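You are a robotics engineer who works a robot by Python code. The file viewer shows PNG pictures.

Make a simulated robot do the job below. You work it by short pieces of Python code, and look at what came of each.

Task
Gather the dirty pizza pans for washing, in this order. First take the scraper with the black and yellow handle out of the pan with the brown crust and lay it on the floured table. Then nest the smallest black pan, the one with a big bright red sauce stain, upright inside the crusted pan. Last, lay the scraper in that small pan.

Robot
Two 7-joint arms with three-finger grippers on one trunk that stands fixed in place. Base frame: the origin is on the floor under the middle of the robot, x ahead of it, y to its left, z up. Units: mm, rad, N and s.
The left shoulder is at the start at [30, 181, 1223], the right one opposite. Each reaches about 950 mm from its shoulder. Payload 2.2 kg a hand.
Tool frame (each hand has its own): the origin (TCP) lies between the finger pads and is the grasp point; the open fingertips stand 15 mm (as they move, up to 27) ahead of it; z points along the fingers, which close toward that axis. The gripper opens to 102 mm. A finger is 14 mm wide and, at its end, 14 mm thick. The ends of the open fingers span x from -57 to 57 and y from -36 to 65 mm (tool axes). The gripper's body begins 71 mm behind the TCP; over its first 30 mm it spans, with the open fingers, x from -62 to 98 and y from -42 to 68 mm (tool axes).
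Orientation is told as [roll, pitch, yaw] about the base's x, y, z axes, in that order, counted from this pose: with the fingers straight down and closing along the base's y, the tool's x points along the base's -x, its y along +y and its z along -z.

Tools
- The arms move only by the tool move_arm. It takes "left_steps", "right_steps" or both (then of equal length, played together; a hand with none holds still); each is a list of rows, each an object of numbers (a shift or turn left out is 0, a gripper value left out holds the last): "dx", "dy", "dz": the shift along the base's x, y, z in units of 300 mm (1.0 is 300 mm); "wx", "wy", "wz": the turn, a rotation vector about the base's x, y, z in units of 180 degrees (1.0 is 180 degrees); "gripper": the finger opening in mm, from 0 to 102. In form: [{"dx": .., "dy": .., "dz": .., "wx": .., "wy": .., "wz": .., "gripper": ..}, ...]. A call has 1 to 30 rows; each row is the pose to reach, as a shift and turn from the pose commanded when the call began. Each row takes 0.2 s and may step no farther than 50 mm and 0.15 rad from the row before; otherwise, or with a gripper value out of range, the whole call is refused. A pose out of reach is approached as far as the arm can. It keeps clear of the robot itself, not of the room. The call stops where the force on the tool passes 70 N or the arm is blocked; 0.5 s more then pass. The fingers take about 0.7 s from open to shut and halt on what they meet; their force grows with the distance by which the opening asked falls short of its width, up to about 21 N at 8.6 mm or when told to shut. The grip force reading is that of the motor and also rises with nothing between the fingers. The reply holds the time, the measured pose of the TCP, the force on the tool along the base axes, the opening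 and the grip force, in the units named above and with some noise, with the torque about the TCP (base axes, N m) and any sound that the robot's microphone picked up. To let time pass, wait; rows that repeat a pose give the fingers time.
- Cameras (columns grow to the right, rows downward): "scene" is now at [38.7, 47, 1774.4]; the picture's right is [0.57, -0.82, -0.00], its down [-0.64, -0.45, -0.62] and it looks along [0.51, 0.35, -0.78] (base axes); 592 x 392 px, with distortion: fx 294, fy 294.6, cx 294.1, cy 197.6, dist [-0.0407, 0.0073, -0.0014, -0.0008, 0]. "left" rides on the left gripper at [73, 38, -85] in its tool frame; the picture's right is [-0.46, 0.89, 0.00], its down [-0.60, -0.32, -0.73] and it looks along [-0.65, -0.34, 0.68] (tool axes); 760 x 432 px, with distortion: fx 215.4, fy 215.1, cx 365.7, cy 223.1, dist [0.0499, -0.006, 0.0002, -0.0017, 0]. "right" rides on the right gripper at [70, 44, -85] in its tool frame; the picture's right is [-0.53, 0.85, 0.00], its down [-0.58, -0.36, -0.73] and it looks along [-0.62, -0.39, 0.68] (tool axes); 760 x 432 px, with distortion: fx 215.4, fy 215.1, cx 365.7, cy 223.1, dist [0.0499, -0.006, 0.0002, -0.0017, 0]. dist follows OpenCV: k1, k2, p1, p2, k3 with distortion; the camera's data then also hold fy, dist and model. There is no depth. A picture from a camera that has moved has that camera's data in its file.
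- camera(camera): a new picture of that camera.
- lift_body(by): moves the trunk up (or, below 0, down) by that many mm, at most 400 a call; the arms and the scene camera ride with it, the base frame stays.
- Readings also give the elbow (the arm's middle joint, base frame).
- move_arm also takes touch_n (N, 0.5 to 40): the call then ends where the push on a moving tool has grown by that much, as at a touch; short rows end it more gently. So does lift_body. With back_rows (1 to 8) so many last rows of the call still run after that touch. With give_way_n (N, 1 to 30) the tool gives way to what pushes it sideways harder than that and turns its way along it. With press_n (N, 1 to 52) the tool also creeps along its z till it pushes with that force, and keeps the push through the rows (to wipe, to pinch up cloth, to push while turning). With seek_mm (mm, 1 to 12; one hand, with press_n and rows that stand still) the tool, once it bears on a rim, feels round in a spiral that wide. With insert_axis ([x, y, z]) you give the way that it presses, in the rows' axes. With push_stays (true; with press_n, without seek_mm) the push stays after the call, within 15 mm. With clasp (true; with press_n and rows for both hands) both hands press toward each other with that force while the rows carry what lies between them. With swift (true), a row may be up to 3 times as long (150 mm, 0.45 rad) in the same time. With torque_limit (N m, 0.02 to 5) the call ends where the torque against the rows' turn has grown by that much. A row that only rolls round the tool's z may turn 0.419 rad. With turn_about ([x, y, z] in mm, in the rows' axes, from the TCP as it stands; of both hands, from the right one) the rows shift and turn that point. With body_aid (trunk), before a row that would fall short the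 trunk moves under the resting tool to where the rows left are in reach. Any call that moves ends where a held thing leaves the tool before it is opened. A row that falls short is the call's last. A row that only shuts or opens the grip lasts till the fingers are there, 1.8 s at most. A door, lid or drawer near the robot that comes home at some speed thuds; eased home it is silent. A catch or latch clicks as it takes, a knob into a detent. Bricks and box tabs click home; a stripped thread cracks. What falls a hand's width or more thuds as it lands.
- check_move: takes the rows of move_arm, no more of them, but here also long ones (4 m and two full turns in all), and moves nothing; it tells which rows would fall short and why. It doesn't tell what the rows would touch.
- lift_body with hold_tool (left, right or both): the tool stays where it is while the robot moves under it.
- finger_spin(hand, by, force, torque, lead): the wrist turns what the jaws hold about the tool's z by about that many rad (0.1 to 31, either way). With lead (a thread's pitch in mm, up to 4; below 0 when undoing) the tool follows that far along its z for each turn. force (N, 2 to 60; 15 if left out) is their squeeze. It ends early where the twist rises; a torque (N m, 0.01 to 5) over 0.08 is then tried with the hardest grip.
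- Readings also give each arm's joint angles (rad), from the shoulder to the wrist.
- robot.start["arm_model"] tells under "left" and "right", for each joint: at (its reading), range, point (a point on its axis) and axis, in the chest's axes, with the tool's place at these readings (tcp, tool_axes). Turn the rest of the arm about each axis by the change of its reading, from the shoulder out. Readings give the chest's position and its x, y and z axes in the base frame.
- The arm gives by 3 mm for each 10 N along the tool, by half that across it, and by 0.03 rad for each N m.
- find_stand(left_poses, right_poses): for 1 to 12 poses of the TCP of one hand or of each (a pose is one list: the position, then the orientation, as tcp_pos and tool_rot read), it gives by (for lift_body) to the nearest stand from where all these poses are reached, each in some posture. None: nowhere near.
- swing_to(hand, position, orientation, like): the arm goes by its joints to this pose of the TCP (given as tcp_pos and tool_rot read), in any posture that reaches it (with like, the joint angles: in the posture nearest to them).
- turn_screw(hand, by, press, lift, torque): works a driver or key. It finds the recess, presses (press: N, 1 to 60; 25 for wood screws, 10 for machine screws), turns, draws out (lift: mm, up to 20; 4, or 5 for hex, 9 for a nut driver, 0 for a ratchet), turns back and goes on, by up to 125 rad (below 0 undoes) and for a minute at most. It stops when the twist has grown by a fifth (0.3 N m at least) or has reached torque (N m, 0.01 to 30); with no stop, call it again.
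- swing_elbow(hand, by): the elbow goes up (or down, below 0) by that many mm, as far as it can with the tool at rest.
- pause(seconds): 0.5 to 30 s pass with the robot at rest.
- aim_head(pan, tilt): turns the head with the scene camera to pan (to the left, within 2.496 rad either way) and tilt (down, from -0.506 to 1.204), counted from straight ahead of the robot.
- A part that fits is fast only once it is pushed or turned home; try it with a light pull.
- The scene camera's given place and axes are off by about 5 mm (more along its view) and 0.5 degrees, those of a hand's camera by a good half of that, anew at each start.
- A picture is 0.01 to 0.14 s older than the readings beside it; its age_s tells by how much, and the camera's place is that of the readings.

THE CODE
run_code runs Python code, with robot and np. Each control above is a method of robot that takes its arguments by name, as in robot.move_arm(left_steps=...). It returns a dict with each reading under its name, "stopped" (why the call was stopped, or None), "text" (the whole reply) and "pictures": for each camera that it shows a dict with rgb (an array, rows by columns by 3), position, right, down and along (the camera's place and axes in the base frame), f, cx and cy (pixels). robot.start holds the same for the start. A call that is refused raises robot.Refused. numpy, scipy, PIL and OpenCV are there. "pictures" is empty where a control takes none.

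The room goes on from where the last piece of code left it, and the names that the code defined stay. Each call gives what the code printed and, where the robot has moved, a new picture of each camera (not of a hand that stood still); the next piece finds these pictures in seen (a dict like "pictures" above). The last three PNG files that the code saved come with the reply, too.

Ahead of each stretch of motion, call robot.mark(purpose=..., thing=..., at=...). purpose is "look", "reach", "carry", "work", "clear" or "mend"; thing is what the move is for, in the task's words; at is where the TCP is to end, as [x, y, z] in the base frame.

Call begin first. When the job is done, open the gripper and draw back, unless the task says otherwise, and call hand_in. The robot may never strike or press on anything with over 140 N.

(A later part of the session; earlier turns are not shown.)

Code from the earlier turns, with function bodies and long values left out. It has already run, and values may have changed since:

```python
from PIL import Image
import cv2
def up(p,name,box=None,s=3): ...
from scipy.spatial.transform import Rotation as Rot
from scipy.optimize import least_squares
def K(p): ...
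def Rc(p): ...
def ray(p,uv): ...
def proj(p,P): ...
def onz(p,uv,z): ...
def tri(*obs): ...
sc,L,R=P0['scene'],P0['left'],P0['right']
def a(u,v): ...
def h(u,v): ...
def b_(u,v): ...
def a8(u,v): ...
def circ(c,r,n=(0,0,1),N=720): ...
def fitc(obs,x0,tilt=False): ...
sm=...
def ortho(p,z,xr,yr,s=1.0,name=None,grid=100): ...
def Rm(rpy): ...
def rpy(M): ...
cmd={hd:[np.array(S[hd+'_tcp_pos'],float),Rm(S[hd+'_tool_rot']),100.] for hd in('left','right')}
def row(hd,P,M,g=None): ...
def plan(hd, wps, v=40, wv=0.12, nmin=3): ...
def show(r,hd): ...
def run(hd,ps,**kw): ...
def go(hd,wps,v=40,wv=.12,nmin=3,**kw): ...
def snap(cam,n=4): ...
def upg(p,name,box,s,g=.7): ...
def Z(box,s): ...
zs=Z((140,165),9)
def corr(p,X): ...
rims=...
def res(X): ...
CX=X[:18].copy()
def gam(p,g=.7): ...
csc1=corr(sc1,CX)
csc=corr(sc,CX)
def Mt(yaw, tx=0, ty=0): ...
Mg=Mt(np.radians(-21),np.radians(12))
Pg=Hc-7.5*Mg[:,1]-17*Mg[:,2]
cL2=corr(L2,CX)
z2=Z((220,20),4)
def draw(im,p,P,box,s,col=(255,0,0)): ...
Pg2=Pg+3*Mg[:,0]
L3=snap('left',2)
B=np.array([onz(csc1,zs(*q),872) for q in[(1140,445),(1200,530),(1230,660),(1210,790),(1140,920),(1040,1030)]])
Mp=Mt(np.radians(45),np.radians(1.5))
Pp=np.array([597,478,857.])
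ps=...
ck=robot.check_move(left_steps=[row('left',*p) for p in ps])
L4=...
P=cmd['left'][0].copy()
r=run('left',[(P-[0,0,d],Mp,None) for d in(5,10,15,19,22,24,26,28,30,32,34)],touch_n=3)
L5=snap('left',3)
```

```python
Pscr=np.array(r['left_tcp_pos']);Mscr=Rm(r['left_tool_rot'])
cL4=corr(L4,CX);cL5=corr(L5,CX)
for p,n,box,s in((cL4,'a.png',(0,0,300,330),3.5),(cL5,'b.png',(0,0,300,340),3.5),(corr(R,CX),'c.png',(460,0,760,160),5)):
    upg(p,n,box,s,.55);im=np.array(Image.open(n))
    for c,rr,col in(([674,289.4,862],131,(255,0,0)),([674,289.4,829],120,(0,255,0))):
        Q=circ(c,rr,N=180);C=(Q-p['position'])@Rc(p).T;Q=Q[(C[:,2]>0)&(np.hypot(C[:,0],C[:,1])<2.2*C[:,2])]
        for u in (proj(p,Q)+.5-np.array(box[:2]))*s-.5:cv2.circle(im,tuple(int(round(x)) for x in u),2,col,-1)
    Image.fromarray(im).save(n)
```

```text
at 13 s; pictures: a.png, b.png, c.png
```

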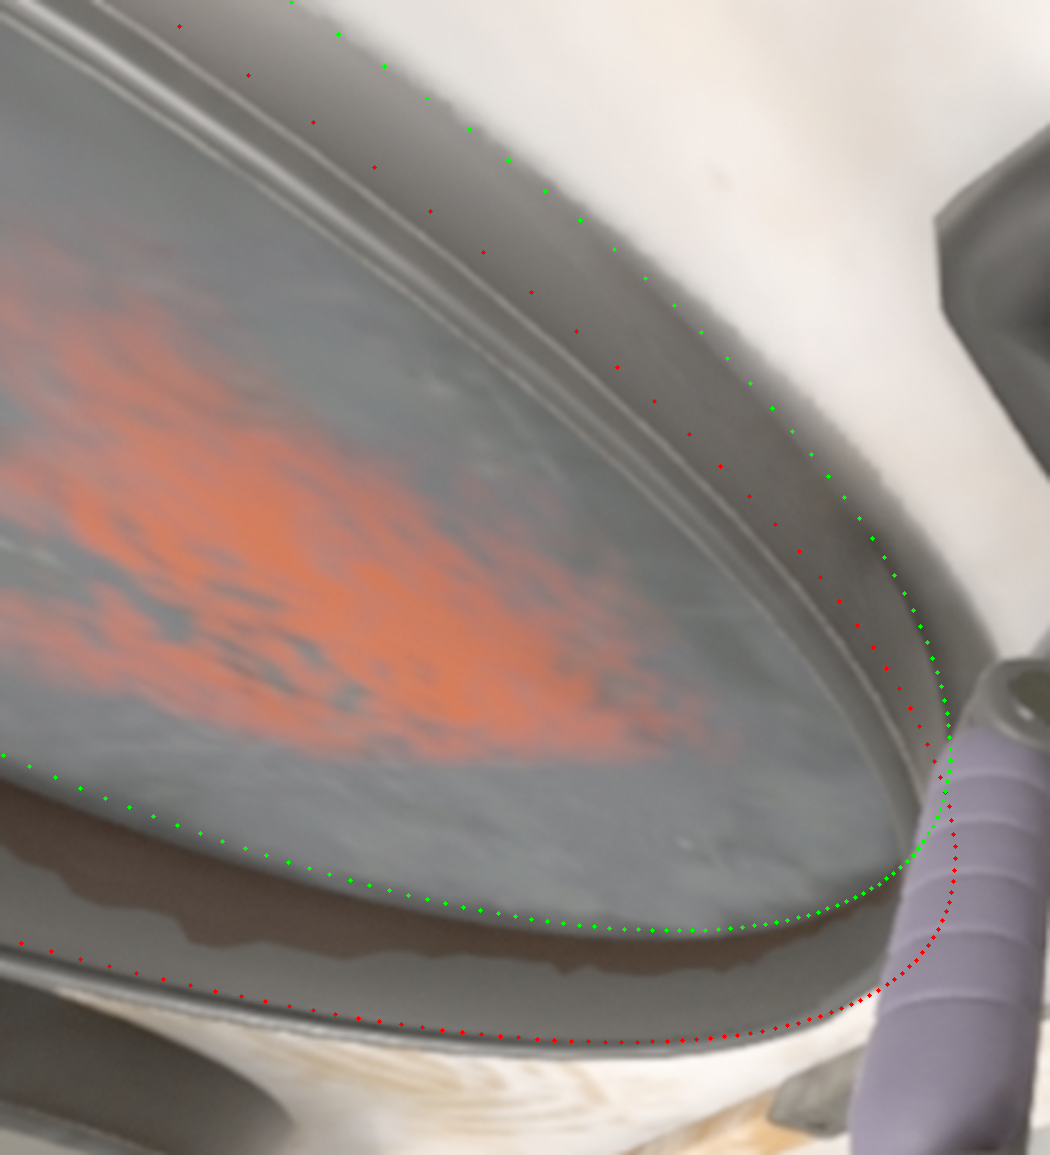

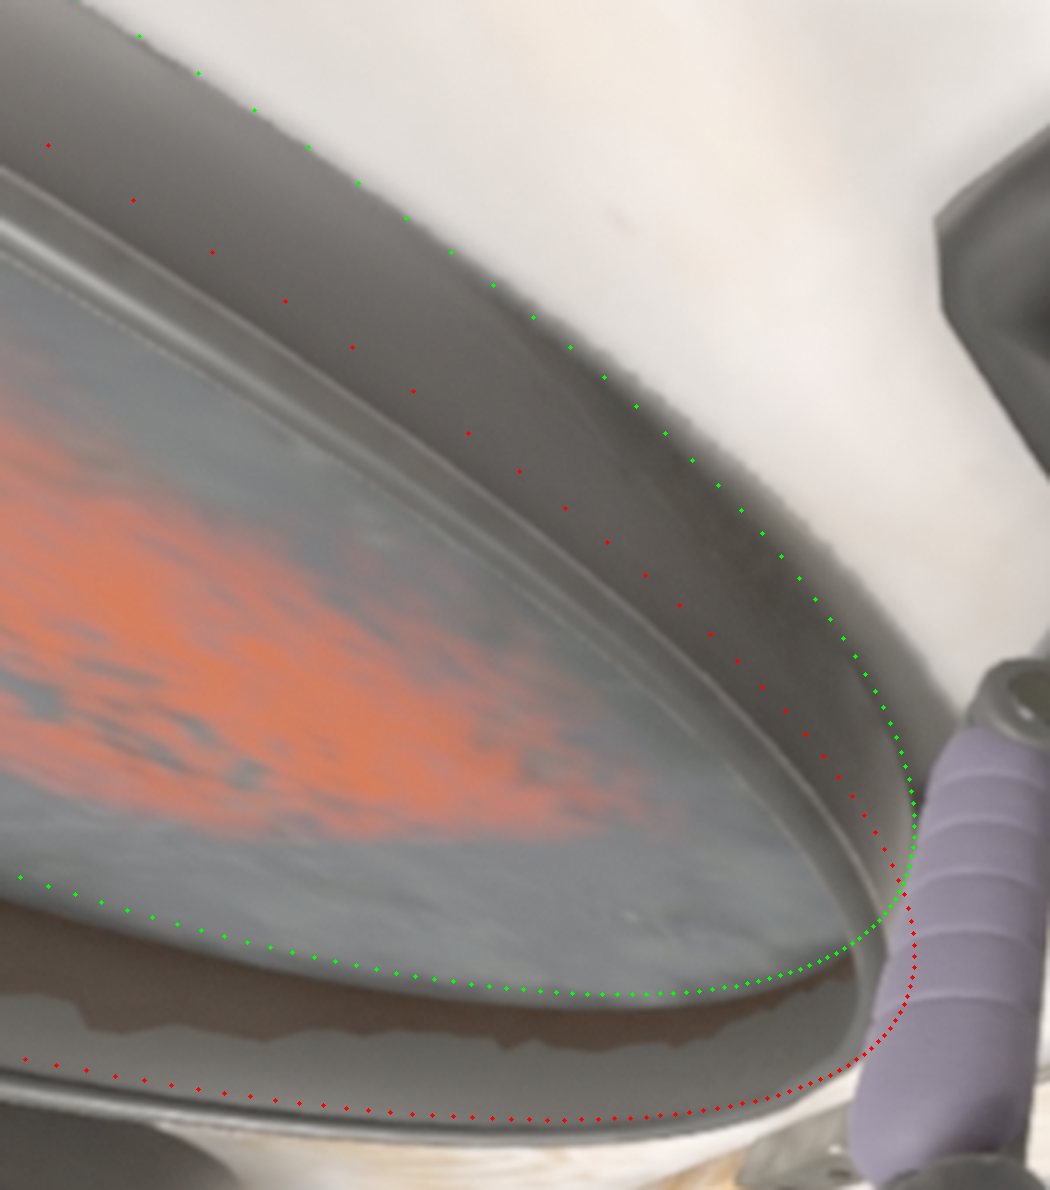

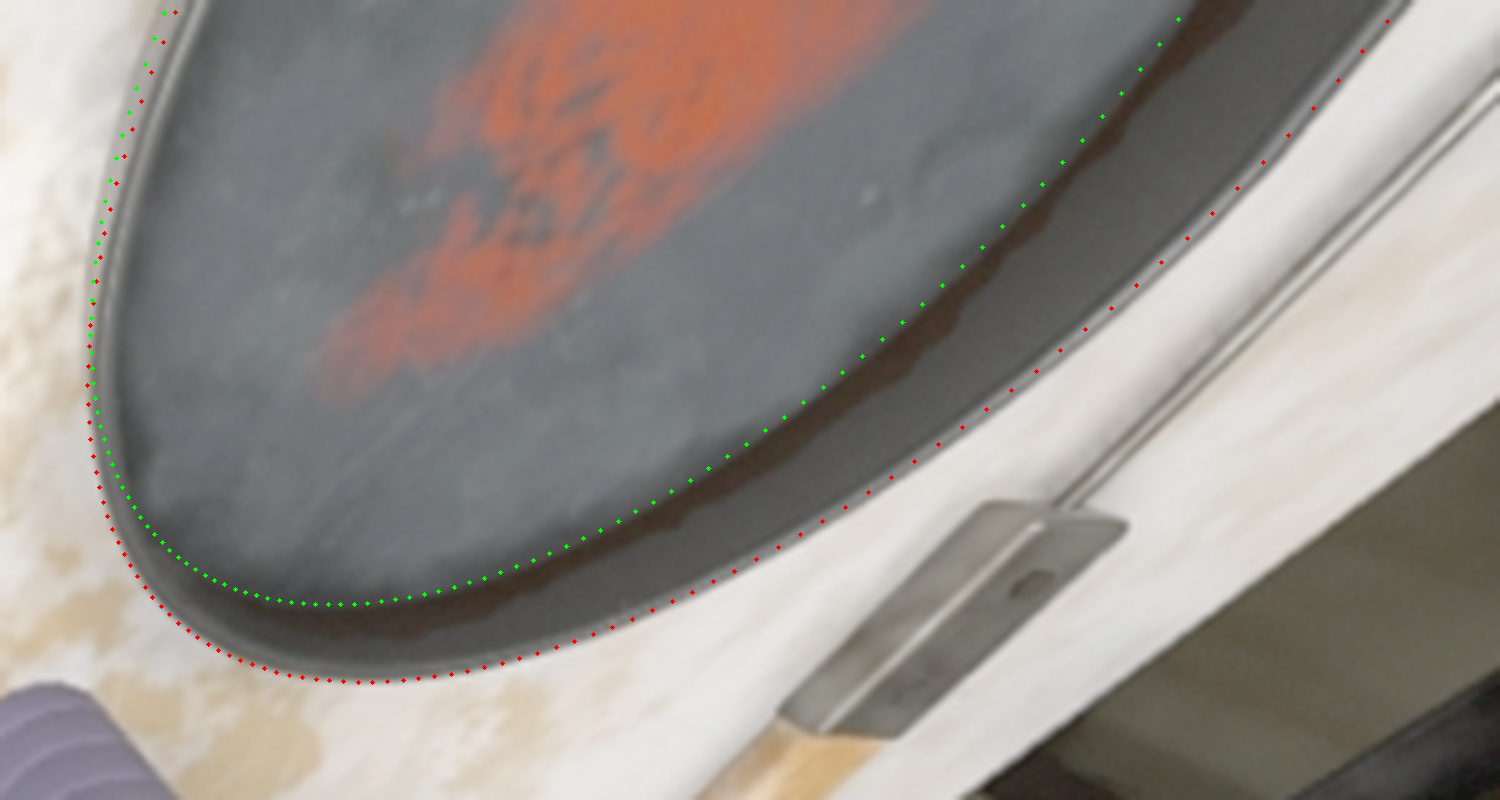

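```python
z35=Z((0,0),3.5);zr=Z((460,0),5)
def sdist(p,uv,c,Rr,n=(0,0,1)):
    o,d=ray(p,uv);n=np.array(n,float);n/=np.linalg.norm(n);t=(c-o)@n/(d@n);Q=o+t*d;sg=np.sign(np.linalg.norm(Q-c)-Rr)
    for i in range(25):
        w=Q-c;w=w-(w@n)*n;E=c+Rr*w/np.linalg.norm(w);t=(E-o)@d;Q=o+t*d
    return sg*np.linalg.norm(Q-E),t
def fitt(obs,x0,fix=None):
    # x: cx,cy,cz,R,r,nx,ny ; obs: (pic,pts,+1 outer / -1 inner outline)
    x0=np.array(x0,float);fr=[i for i in range(7) if i not in(fix or[])]
    def res(y):
        x=x0.copy();x[fr]=y;o=[]
        for p,pts,sg in obs:
            for uv in pts:
                dd,t=sdist(p,uv,x[:3],x[3],(x[5],x[6],1));o.append((dd-sg*x[4])/np.hypot(t/p['f'],.7))
        return o
    s=least_squares(res,x0[fr],loss='soft_l1',x_scale='jac');x=x0.copy();x[fr]=s.x;return x,float(np.sqrt(np.mean(s.fun**2)))
cR=corr(R,CX);cL=corr(L,CX)
obsS=[(cL4,[z35(*q) for q in[(0,978),(200,1015),(400,1043),(600,1058),(750,1043),(850,1003)]],1),
(cL4,[z35(*q) for q in[(105,0),(400,208),(600,378),(760,535),(880,700)]],1),
(cL4,[z35(*q) for q in[(0,28),(250,190),(500,385),(700,565),(850,735)]],-1),
(cL5,[z35(*q) for q in[(0,1100),(250,1132),(500,1147),(700,1127),(800,1092),(5,165),(300,358),(600,585),(800,780)]],1),
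(cL5,[z35(*q) for q in[(0,262),(300,450),(600,665),(780,835)]],-1),
(cR,[zr(*q) for q in[(180,5),(120,180),(90,380),(115,540),(220,652),(380,684),(600,632),(850,510),(1100,328),(1300,135),(1410,5)]],1),
(csc,sm[0][1][:9],1),(cL,[h(*q) for q in[(664,470),(863,465),(840,505),(770,533),(690,515)]],1)]
xs,e=fitt(obsS,[674,289,863,128,2.5,0,0],fix=[5,6]);print(xs,e)
print(fitc([(cL4,[z35(*q) for q in[(0,778),(200,855),(400,908),(600,936),(750,935),(860,900)]]),(cL5,[z35(*q) for q in[(0,895),(200,950),(400,990),(600,1008),(750,993),(840,958)]]),(cR,[zr(*q) for q in[(250,605),(400,605),(600,530),(800,422),(1000,245),(1195,5)]]),(csc,[b_(*q) for q in[(275,470),(320,375),(420,315),(560,295),(700,330),(810,415),(868,510),(870,580)]])],[674,289,830,122]))
obsC=[(corr(p,CX),pts,1) for p,pts in rims['crust']]+[(cL2,[z2(*q) for q in[(0,522),(150,368),(340,285),(640,260),(850,298),(1050,405),(1195,575)]],1)]
xc,e=fitt(obsC,[308,636,947,156,xs[4],0,0],fix=[4]);print(xc,e)
```

```text
[670.916 287.596 867.137 125.564   3.694   0.      0.   ] 0.5915175286341899
(array([672.857, 288.3  , 833.911, 120.098]), array([-0.2,  0.7, -0.1, -1.2,  0. ,  0.1,  0.1, -0.1,  0.1,  0.4,  0.1,  0.6,  0.9,  0.1, -1.1,  0.9,  0.2, -0.8, -0.8,  0.2, -0.2, -0.3, -0.4,
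       -0.7, -0. , -0.5]))
[307.557 637.045 948.743 155.16    3.694   0.013  -0.008] 0.644312129204591
at 13 s; pictures: none, as the robot has not moved
```

```python
def Mpan(az,tilt):
    # az: direction from the grip to the pan's centre; tilt: fingertips lean toward the centre
    u=np.array([np.cos(az),np.sin(az),0]);return Rot.from_rotvec(np.cross(u,[0,0,1])*tilt).as_matrix()@Mt(az+np.radians(30))
e210=np.array([np.cos(np.radians(210)),np.sin(np.radians(210)),0])
az=np.radians(15);u=np.array([np.cos(az),np.sin(az),0]);Mq=Mpan(az,np.radians(11));print(Mq[:,2],Mq@e210)
bead=np.array([671.3,287.8,866.5])-125.8*u
Pq=bead-3.4*(Mq@e210)+3*Mq[:,2];print(Pq)
P=cmd['left'][0].copy();M=cmd['left'][1]
robot.mark(purpose='clear',thing='scraper with the black and yellow handle',at=(P+[0,0,50]).tolist())
r=run('left',[(P,M,63.),(P+[0,0,10],M,None),(P+[0,0,30],M,None),(P+[-1,-4,50],M,None)])
L6=snap('left',3);L6['name']='left';upg(L6,'a.png',None,2)
robot.mark(purpose='reach',thing='smallest black pan with the red sauce stain',at=Pq.tolist())
r=go('left',[([570,390,940],Mpan(az,np.radians(4)),55),([538,268,940],Mq,48),(Pq-50*Mq[:,2],Mq,48)],v=40)
L7=snap('left',3);L7['name']='left';cL7=corr(L7,CX);upg(L7,'b.png',(130,100,610,380),3)
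im=np.array(Image.open('b.png'));draw(im,cL7,circ([671.3,287.8,866.5],125.8),(130,100),3)
for ang in(90,210,330):
    c0=30*np.array([np.cos(np.radians(ang)),np.sin(np.radians(ang)),0]);draw(im,cL7,Pq+circ(c0+[0,0,-3],7,N=30)@Mq.T,(130,100),3,(0,255,255))
Image.fromarray(im).save('b.png')
```

```text
[ 0.184  0.049 -0.982] [0.948 0.254 0.191]
[547.116 254.525 862.906]
t 15.0 stopped None {'tcp_pos': [594.4, 472.5, 907.7], 'tool_rot': [0.002, 0.023, 0.787], 'wrist_force': [1.2, 0.6, 0.3], 'moment': [0.03, 0.02, 0.04], 'opening': 60.9, 'gripper_force': 0.0, 'joint angles': [0.494, 0.892, 0.185, 1.052, -0.389, 0.901, 0.524], 'elbow': [319.5, 388.5, 1330.8]}
   left joints allow a turn about the tool's z of: [3.491, -2.443]
   trunk travel left (down, up): [-308.0, 232.0]
t 17.2 stopped None {'tcp_pos': [536.1, 251.6, 913.2], 'tool_rot': [-0.095, -0.164, 0.793], 'wrist_force': [0.1, -0.4, -0.1], 'moment': [0.0, -0.03, -0.02], 'opening': 45.8, 'gripper_force': 0.0, 'joint angles': [0.178, 0.424, 0.675, 1.513, -0.962, 0.433, 1.44], 'elbow': [286.7, 302.6, 1416.9]}
   left joints allow a turn about the tool's z of: [4.538, -1.92]
   trunk travel left (down, up): [-308.0, 232.0]
at 17 s; pictures: scene, left, a.png, b.png
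```

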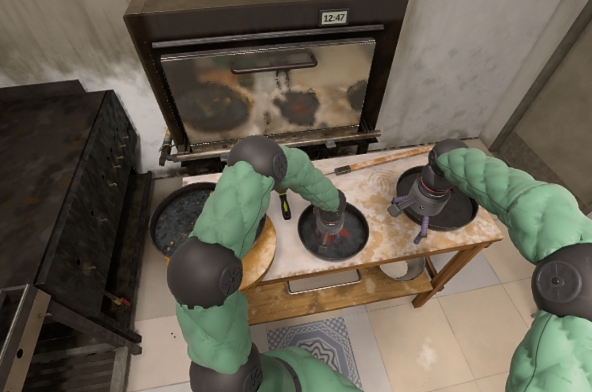

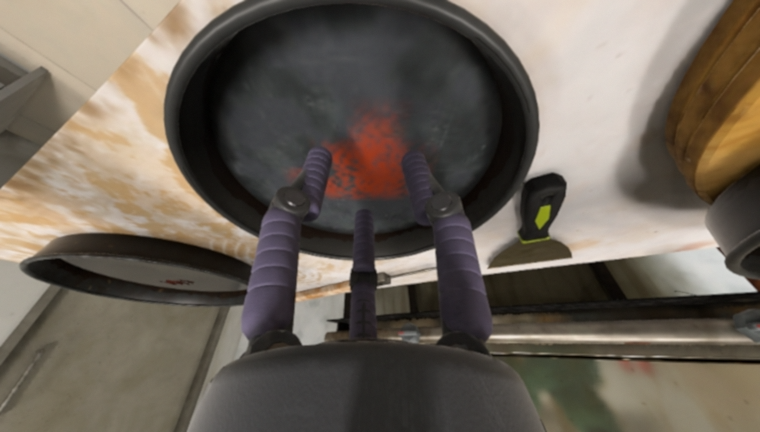

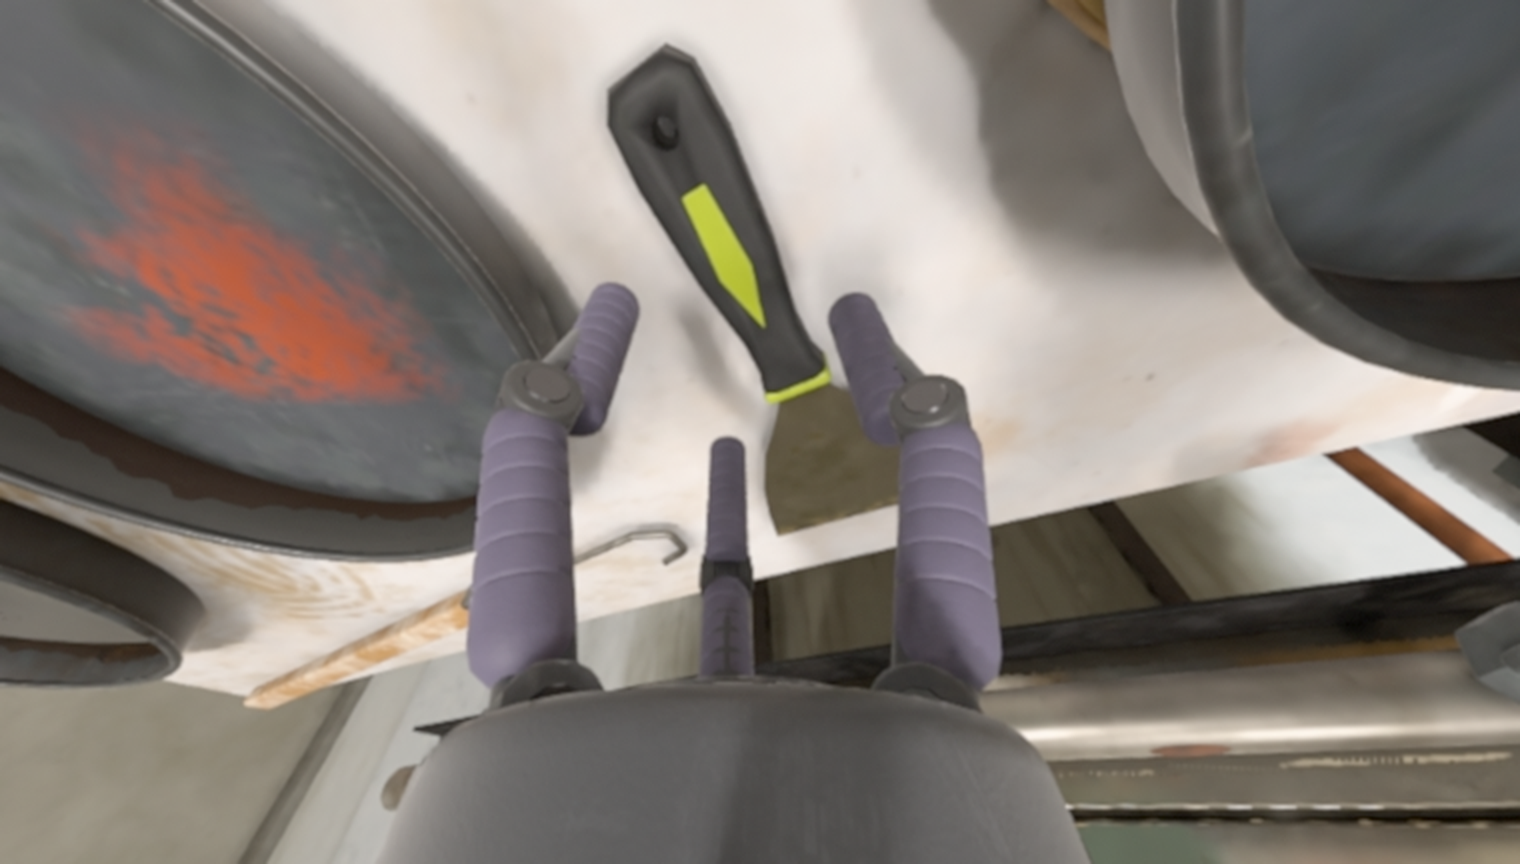

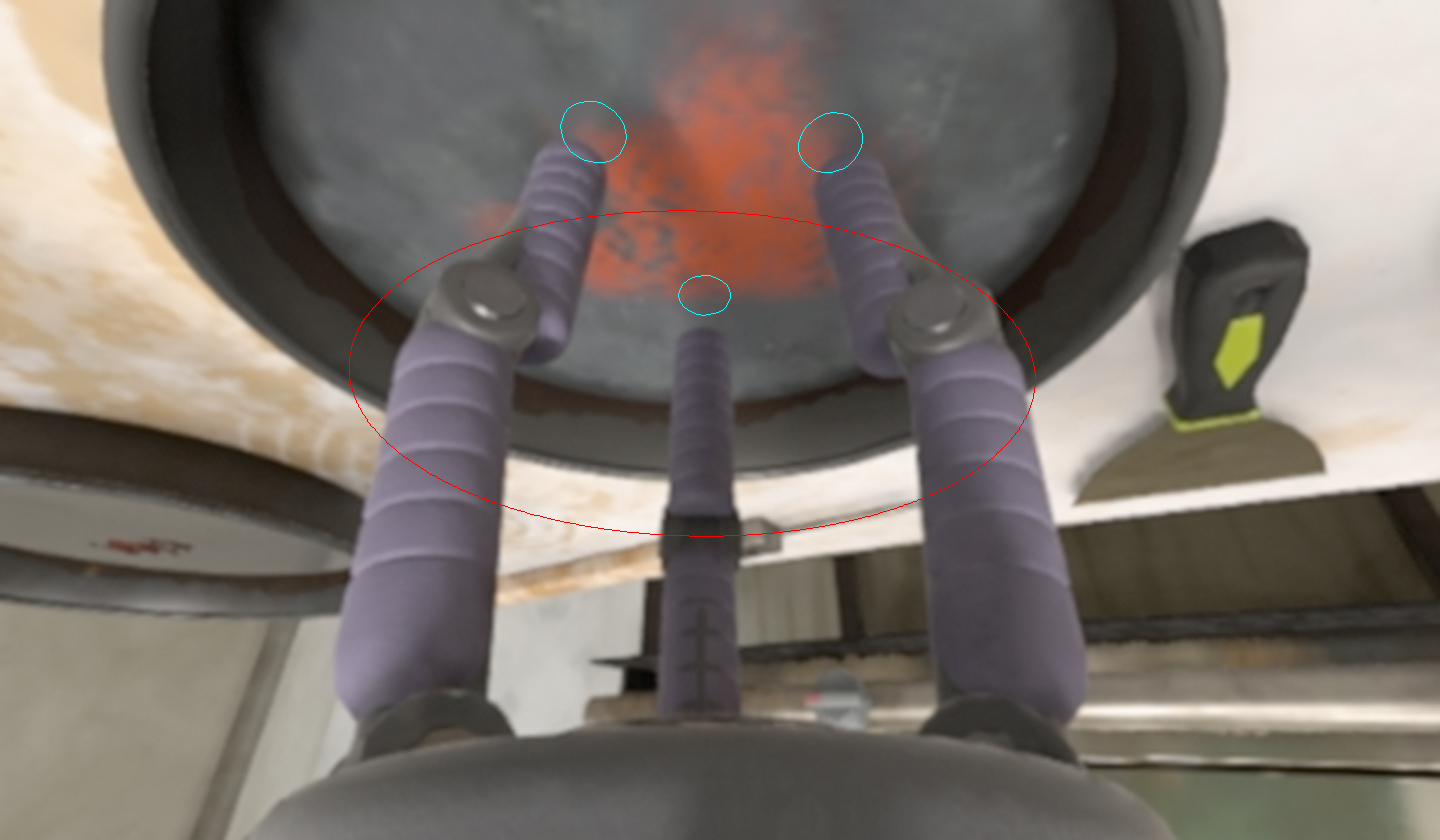

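```python
L8=snap('left',3);L8['name']='left';cL8=corr(L8,CX);sc2=snap('scene',3);sc2['name']='scene';csc2=corr(sc2,CX)
print(np.abs(L8['rgb']-L7['rgb']).mean())
z3=Z((130,100),3)
obs2=[(cL8,[z3(*q) for q in[(102,30),(115,130),(165,235),(250,330),(370,408),(540,462),(640,477),(780,475),(890,452),(1060,372),(1150,290),(1210,180),(1228,70)]]+[(243,1),(200,33),(175,70),(452,1),(500,38),(528,80)],1)]
xs2,e=fitt(obs2,[575,260,866.5,125.8,3.5,0,0],fix=[3,4,5,6]);print(xs2,e)
print(fitt(obs2,xs2,fix=[3,4]))
upg(L8,'a.png',None,2);im=np.array(Image.open('a.png'));draw(im,cL8,circ(xs2[:3],xs2[3]),(0,0),2);Image.fromarray(im).save('a.png')
upg(sc2,'b.png',(120,120,520,320),4);im=np.array(Image.open('b.png'));draw(im,csc2,circ(xs2[:3],xs2[3]),(120,120),4);draw(im,csc2,circ(xc[:3],xc[3]),(120,120),4);draw(im,csc2,circ(xs[:3],xs[3]),(120,120),4,(0,0,255));Image.fromarray(im).save('b.png')
```

```text
0.4962397796188001
[589.566 259.516 864.846 125.8     3.5     0.      0.   ] 0.5704022161811717
(array([589.492, 260.387, 865.167, 125.8  ,   3.5  ,   0.004,   0.015]), 0.3195953609025675)
at 17 s; pictures: a.png, b.png
```

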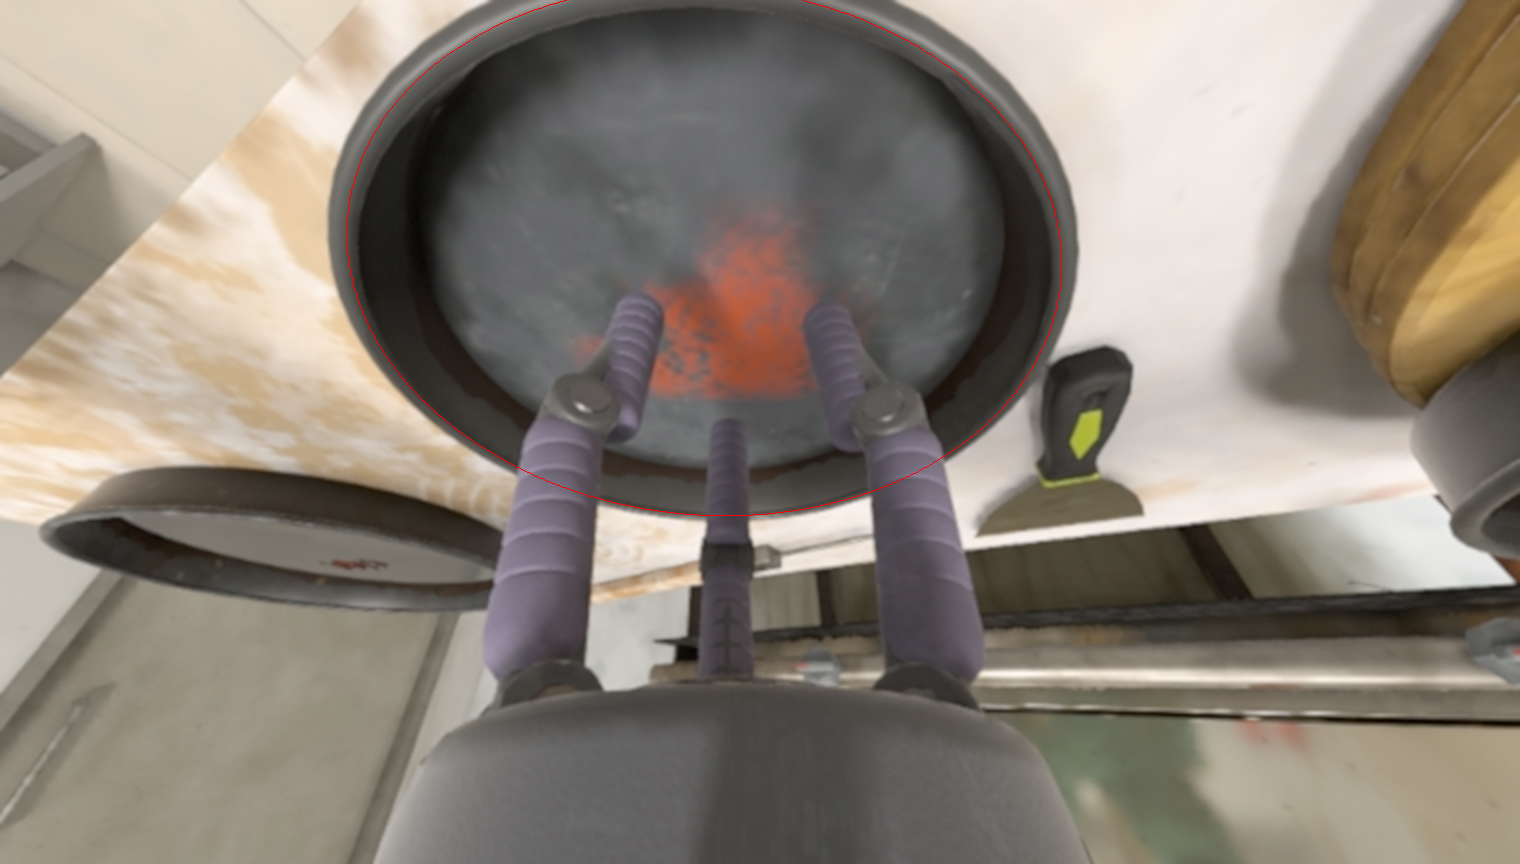

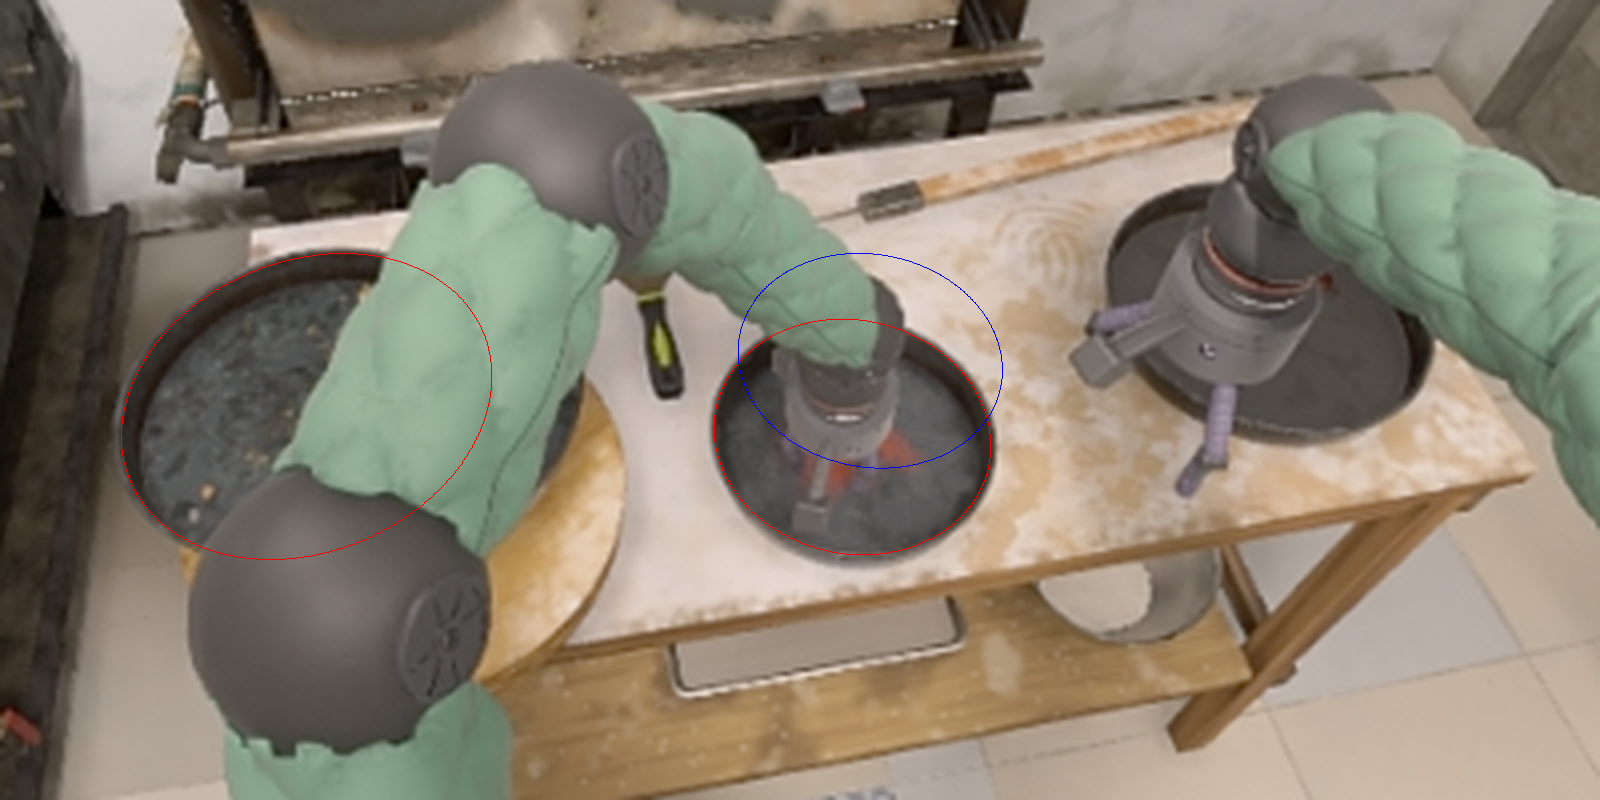

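```python
Cs=np.array([589.5,260,865.5]);u=np.array([np.cos(az),np.sin(az),0])
bead=Cs-125.8*u;Pq=bead-3.4*(Mq@e210)+3*Mq[:,2];print(Pq)
robot.mark(purpose='reach',thing='smallest black pan with the red sauce stain',at=Pq.tolist())
r=go('left',[([490,236,920],Mq,None),(Pq-46*Mq[:,2],Mq,None)],v=32)
L9=snap('left',3);L9['name']='left';cL9=corr(L9,CX);upg(L9,'b.png',(190,100,550,320),4)
im=np.array(Image.open('b.png'));draw(im,cL9,circ(Cs,125.8),(190,100),4)
for ang in(90,210,330):
    c0=30*np.array([np.cos(np.radians(ang)),np.sin(np.radians(ang)),0]);draw(im,cL9,Pq+circ(c0+[0,0,-3],7,N=30)@Mq.T,(190,100),4,(0,255,255))
Image.fromarray(im).save('b.png')
```

```text
[465.316 226.725 861.906]
t 18.7 stopped None {'tcp_pos': [456.5, 223.0, 908.6], 'tool_rot': [-0.097, -0.166, 0.793], 'wrist_force': [-0.4, -0.1, 0.5], 'moment': [-0.01, 0.02, 0.05], 'opening': 45.8, 'gripper_force': 0.1, 'joint angles': [0.152, 0.164, 0.958, 1.618, -1.215, 0.382, 1.742], 'elbow': [240.9, 288.5, 1430.1]}
   left joints allow a turn about the tool's z of: [5.236, -1.745]
   trunk travel left (down, up): [-308.0, 232.0]
at 19 s; pictures: scene, left, b.png
```

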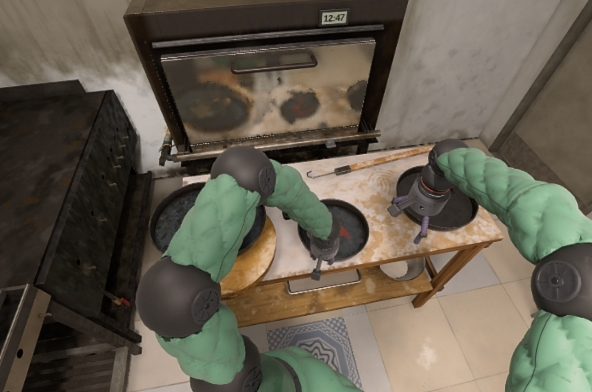

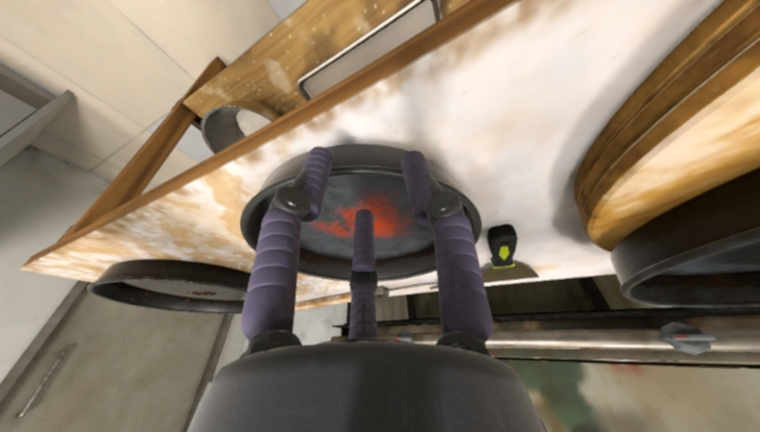

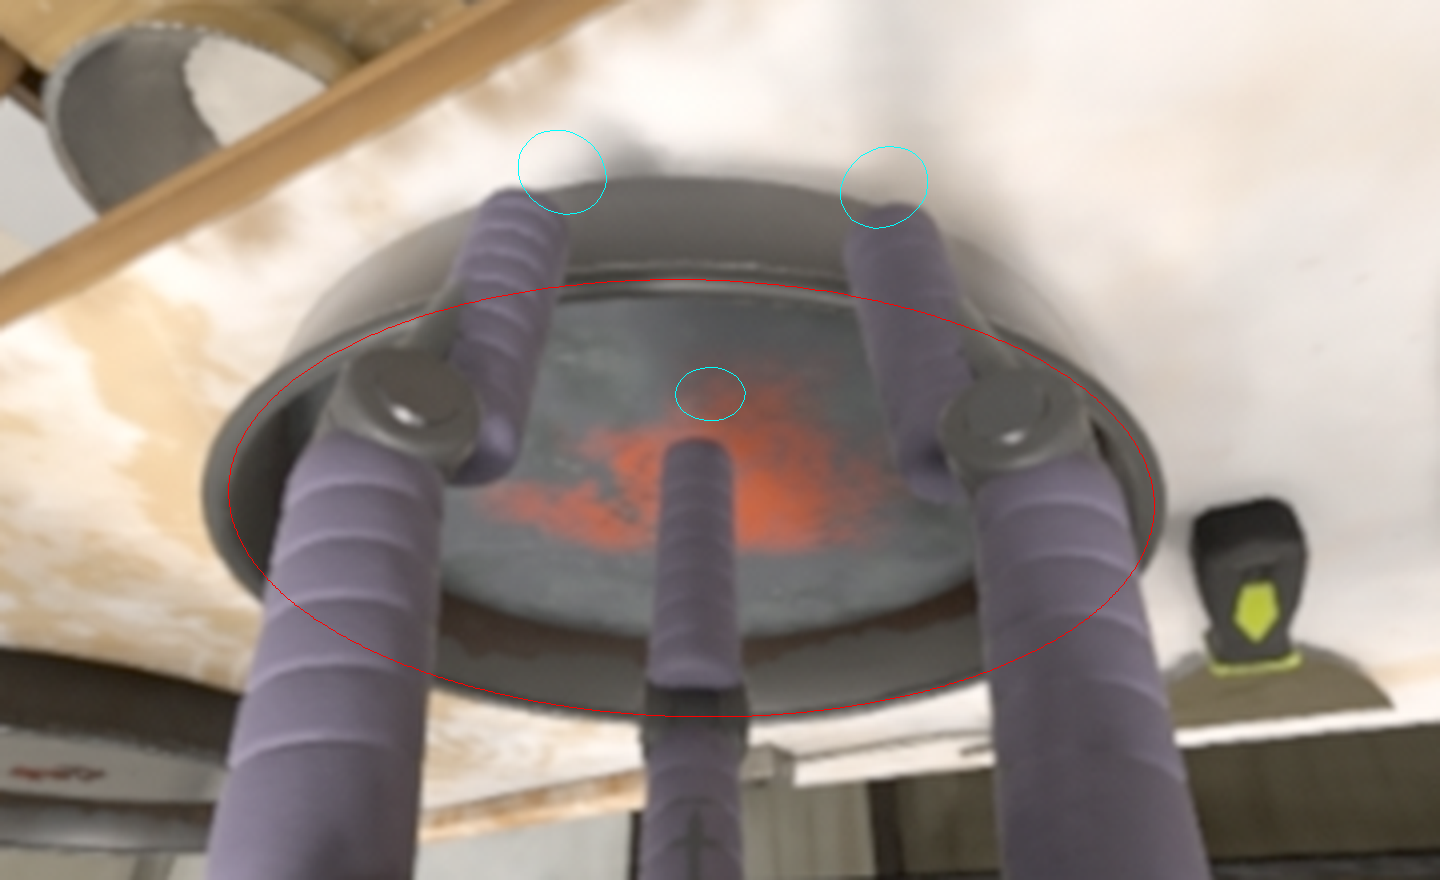

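```python
ps=plan('left',[(Pq,Mq,None)],v=20)
r=run('left',ps+[(Pq,Mq,0.)])
L10=snap('left',3);L10['name']='left';cL10=corr(L10,CX);upg(L10,'b.png',(190,130,550,350),4)
im=np.array(Image.open('b.png'));draw(im,cL10,circ(Cs,125.8),(190,130),4);Image.fromarray(im).save('b.png')
```

```text
t 21.0 stopped None {'tcp_pos': [465.6, 226.9, 864.5], 'tool_rot': [-0.088, -0.16, 0.792], 'wrist_force': [0.8, 0.5, 2.8], 'moment': [-0.03, 0.38, -0.01], 'opening': 6.0, 'gripper_force': 20.8, 'joint angles': [0.192, 0.279, 1.002, 1.501, -1.321, 0.363, 1.817], 'elbow': [266.3, 293.2, 1394.7]}
   left joints allow a turn about the tool's z of: [5.411, -1.745]
   trunk travel left (down, up): [-308.0, 232.0]
at 21 s; pictures: scene, left, b.png
```

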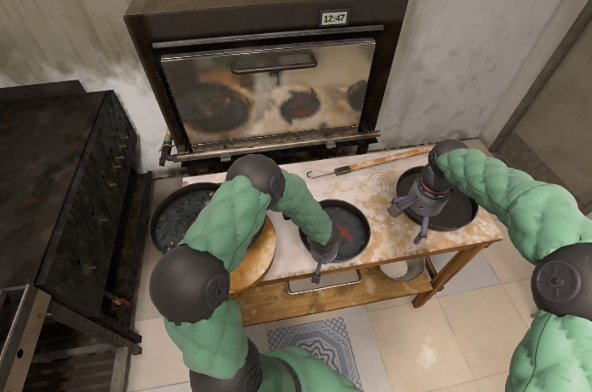

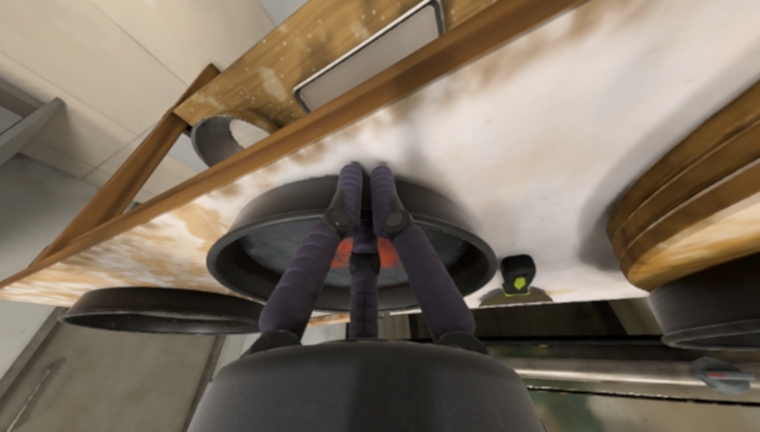

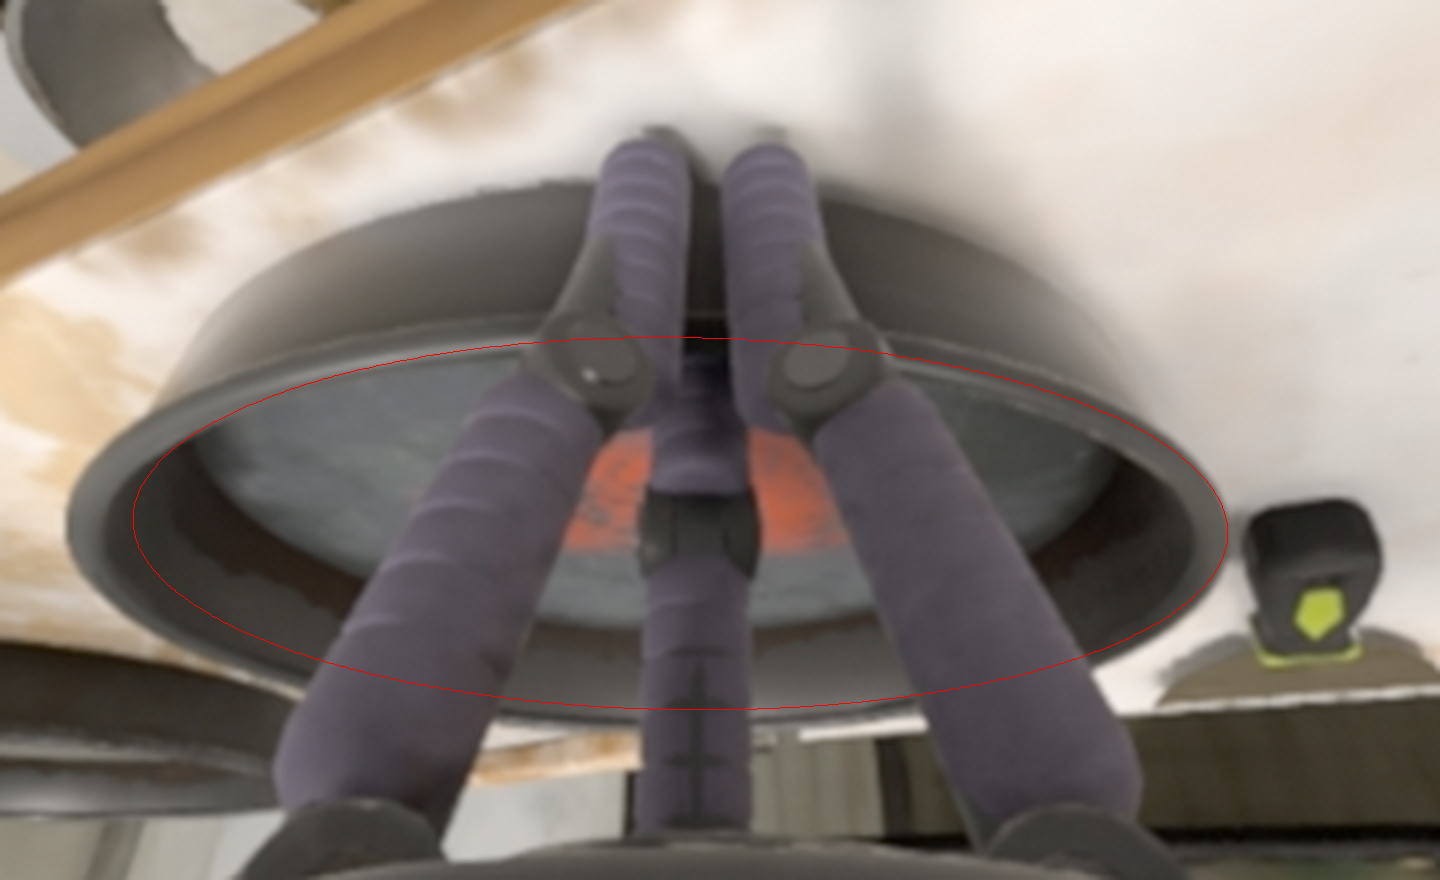

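```python
robot.mark(purpose='carry',thing='smallest black pan with the red sauce stain',at=[455,228,960])
r=go('left',[([463,226,900],Mq,None),([455,228,960],Mq,None)],v=22)
L11=snap('left',3);L11['name']='left';cL11=corr(L11,CX);upg(L11,'a.png',(190,130,550,350),4)
sc3=snap('scene',3);sc3['name']='scene';csc3=corr(sc3,CX);upg(sc3,'b.png',(280,160,400,270),10)
R3=snap('right',2);R3['name']='right';cR3=corr(R3,CX);upg(R3,'c.png',None,2)
```

```text
t 23.3 stopped None {'tcp_pos': [453.9, 226.3, 960.3], 'tool_rot': [-0.095, -0.164, 0.793], 'wrist_force': [0.0, -0.6, -3.7], 'moment': [-0.12, 0.5, -0.04], 'opening': 5.5, 'gripper_force': 20.7, 'joint angles': [0.113, 0.115, 0.805, 1.758, -1.063, 0.426, 1.613], 'elbow': [222.2, 293.7, 1469.0]}
   left joints allow a turn about the tool's z of: [4.887, -1.745]
   trunk travel left (down, up): [-308.0, 232.0]
at 23 s; pictures: scene, left, a.png, b.png, c.png
```

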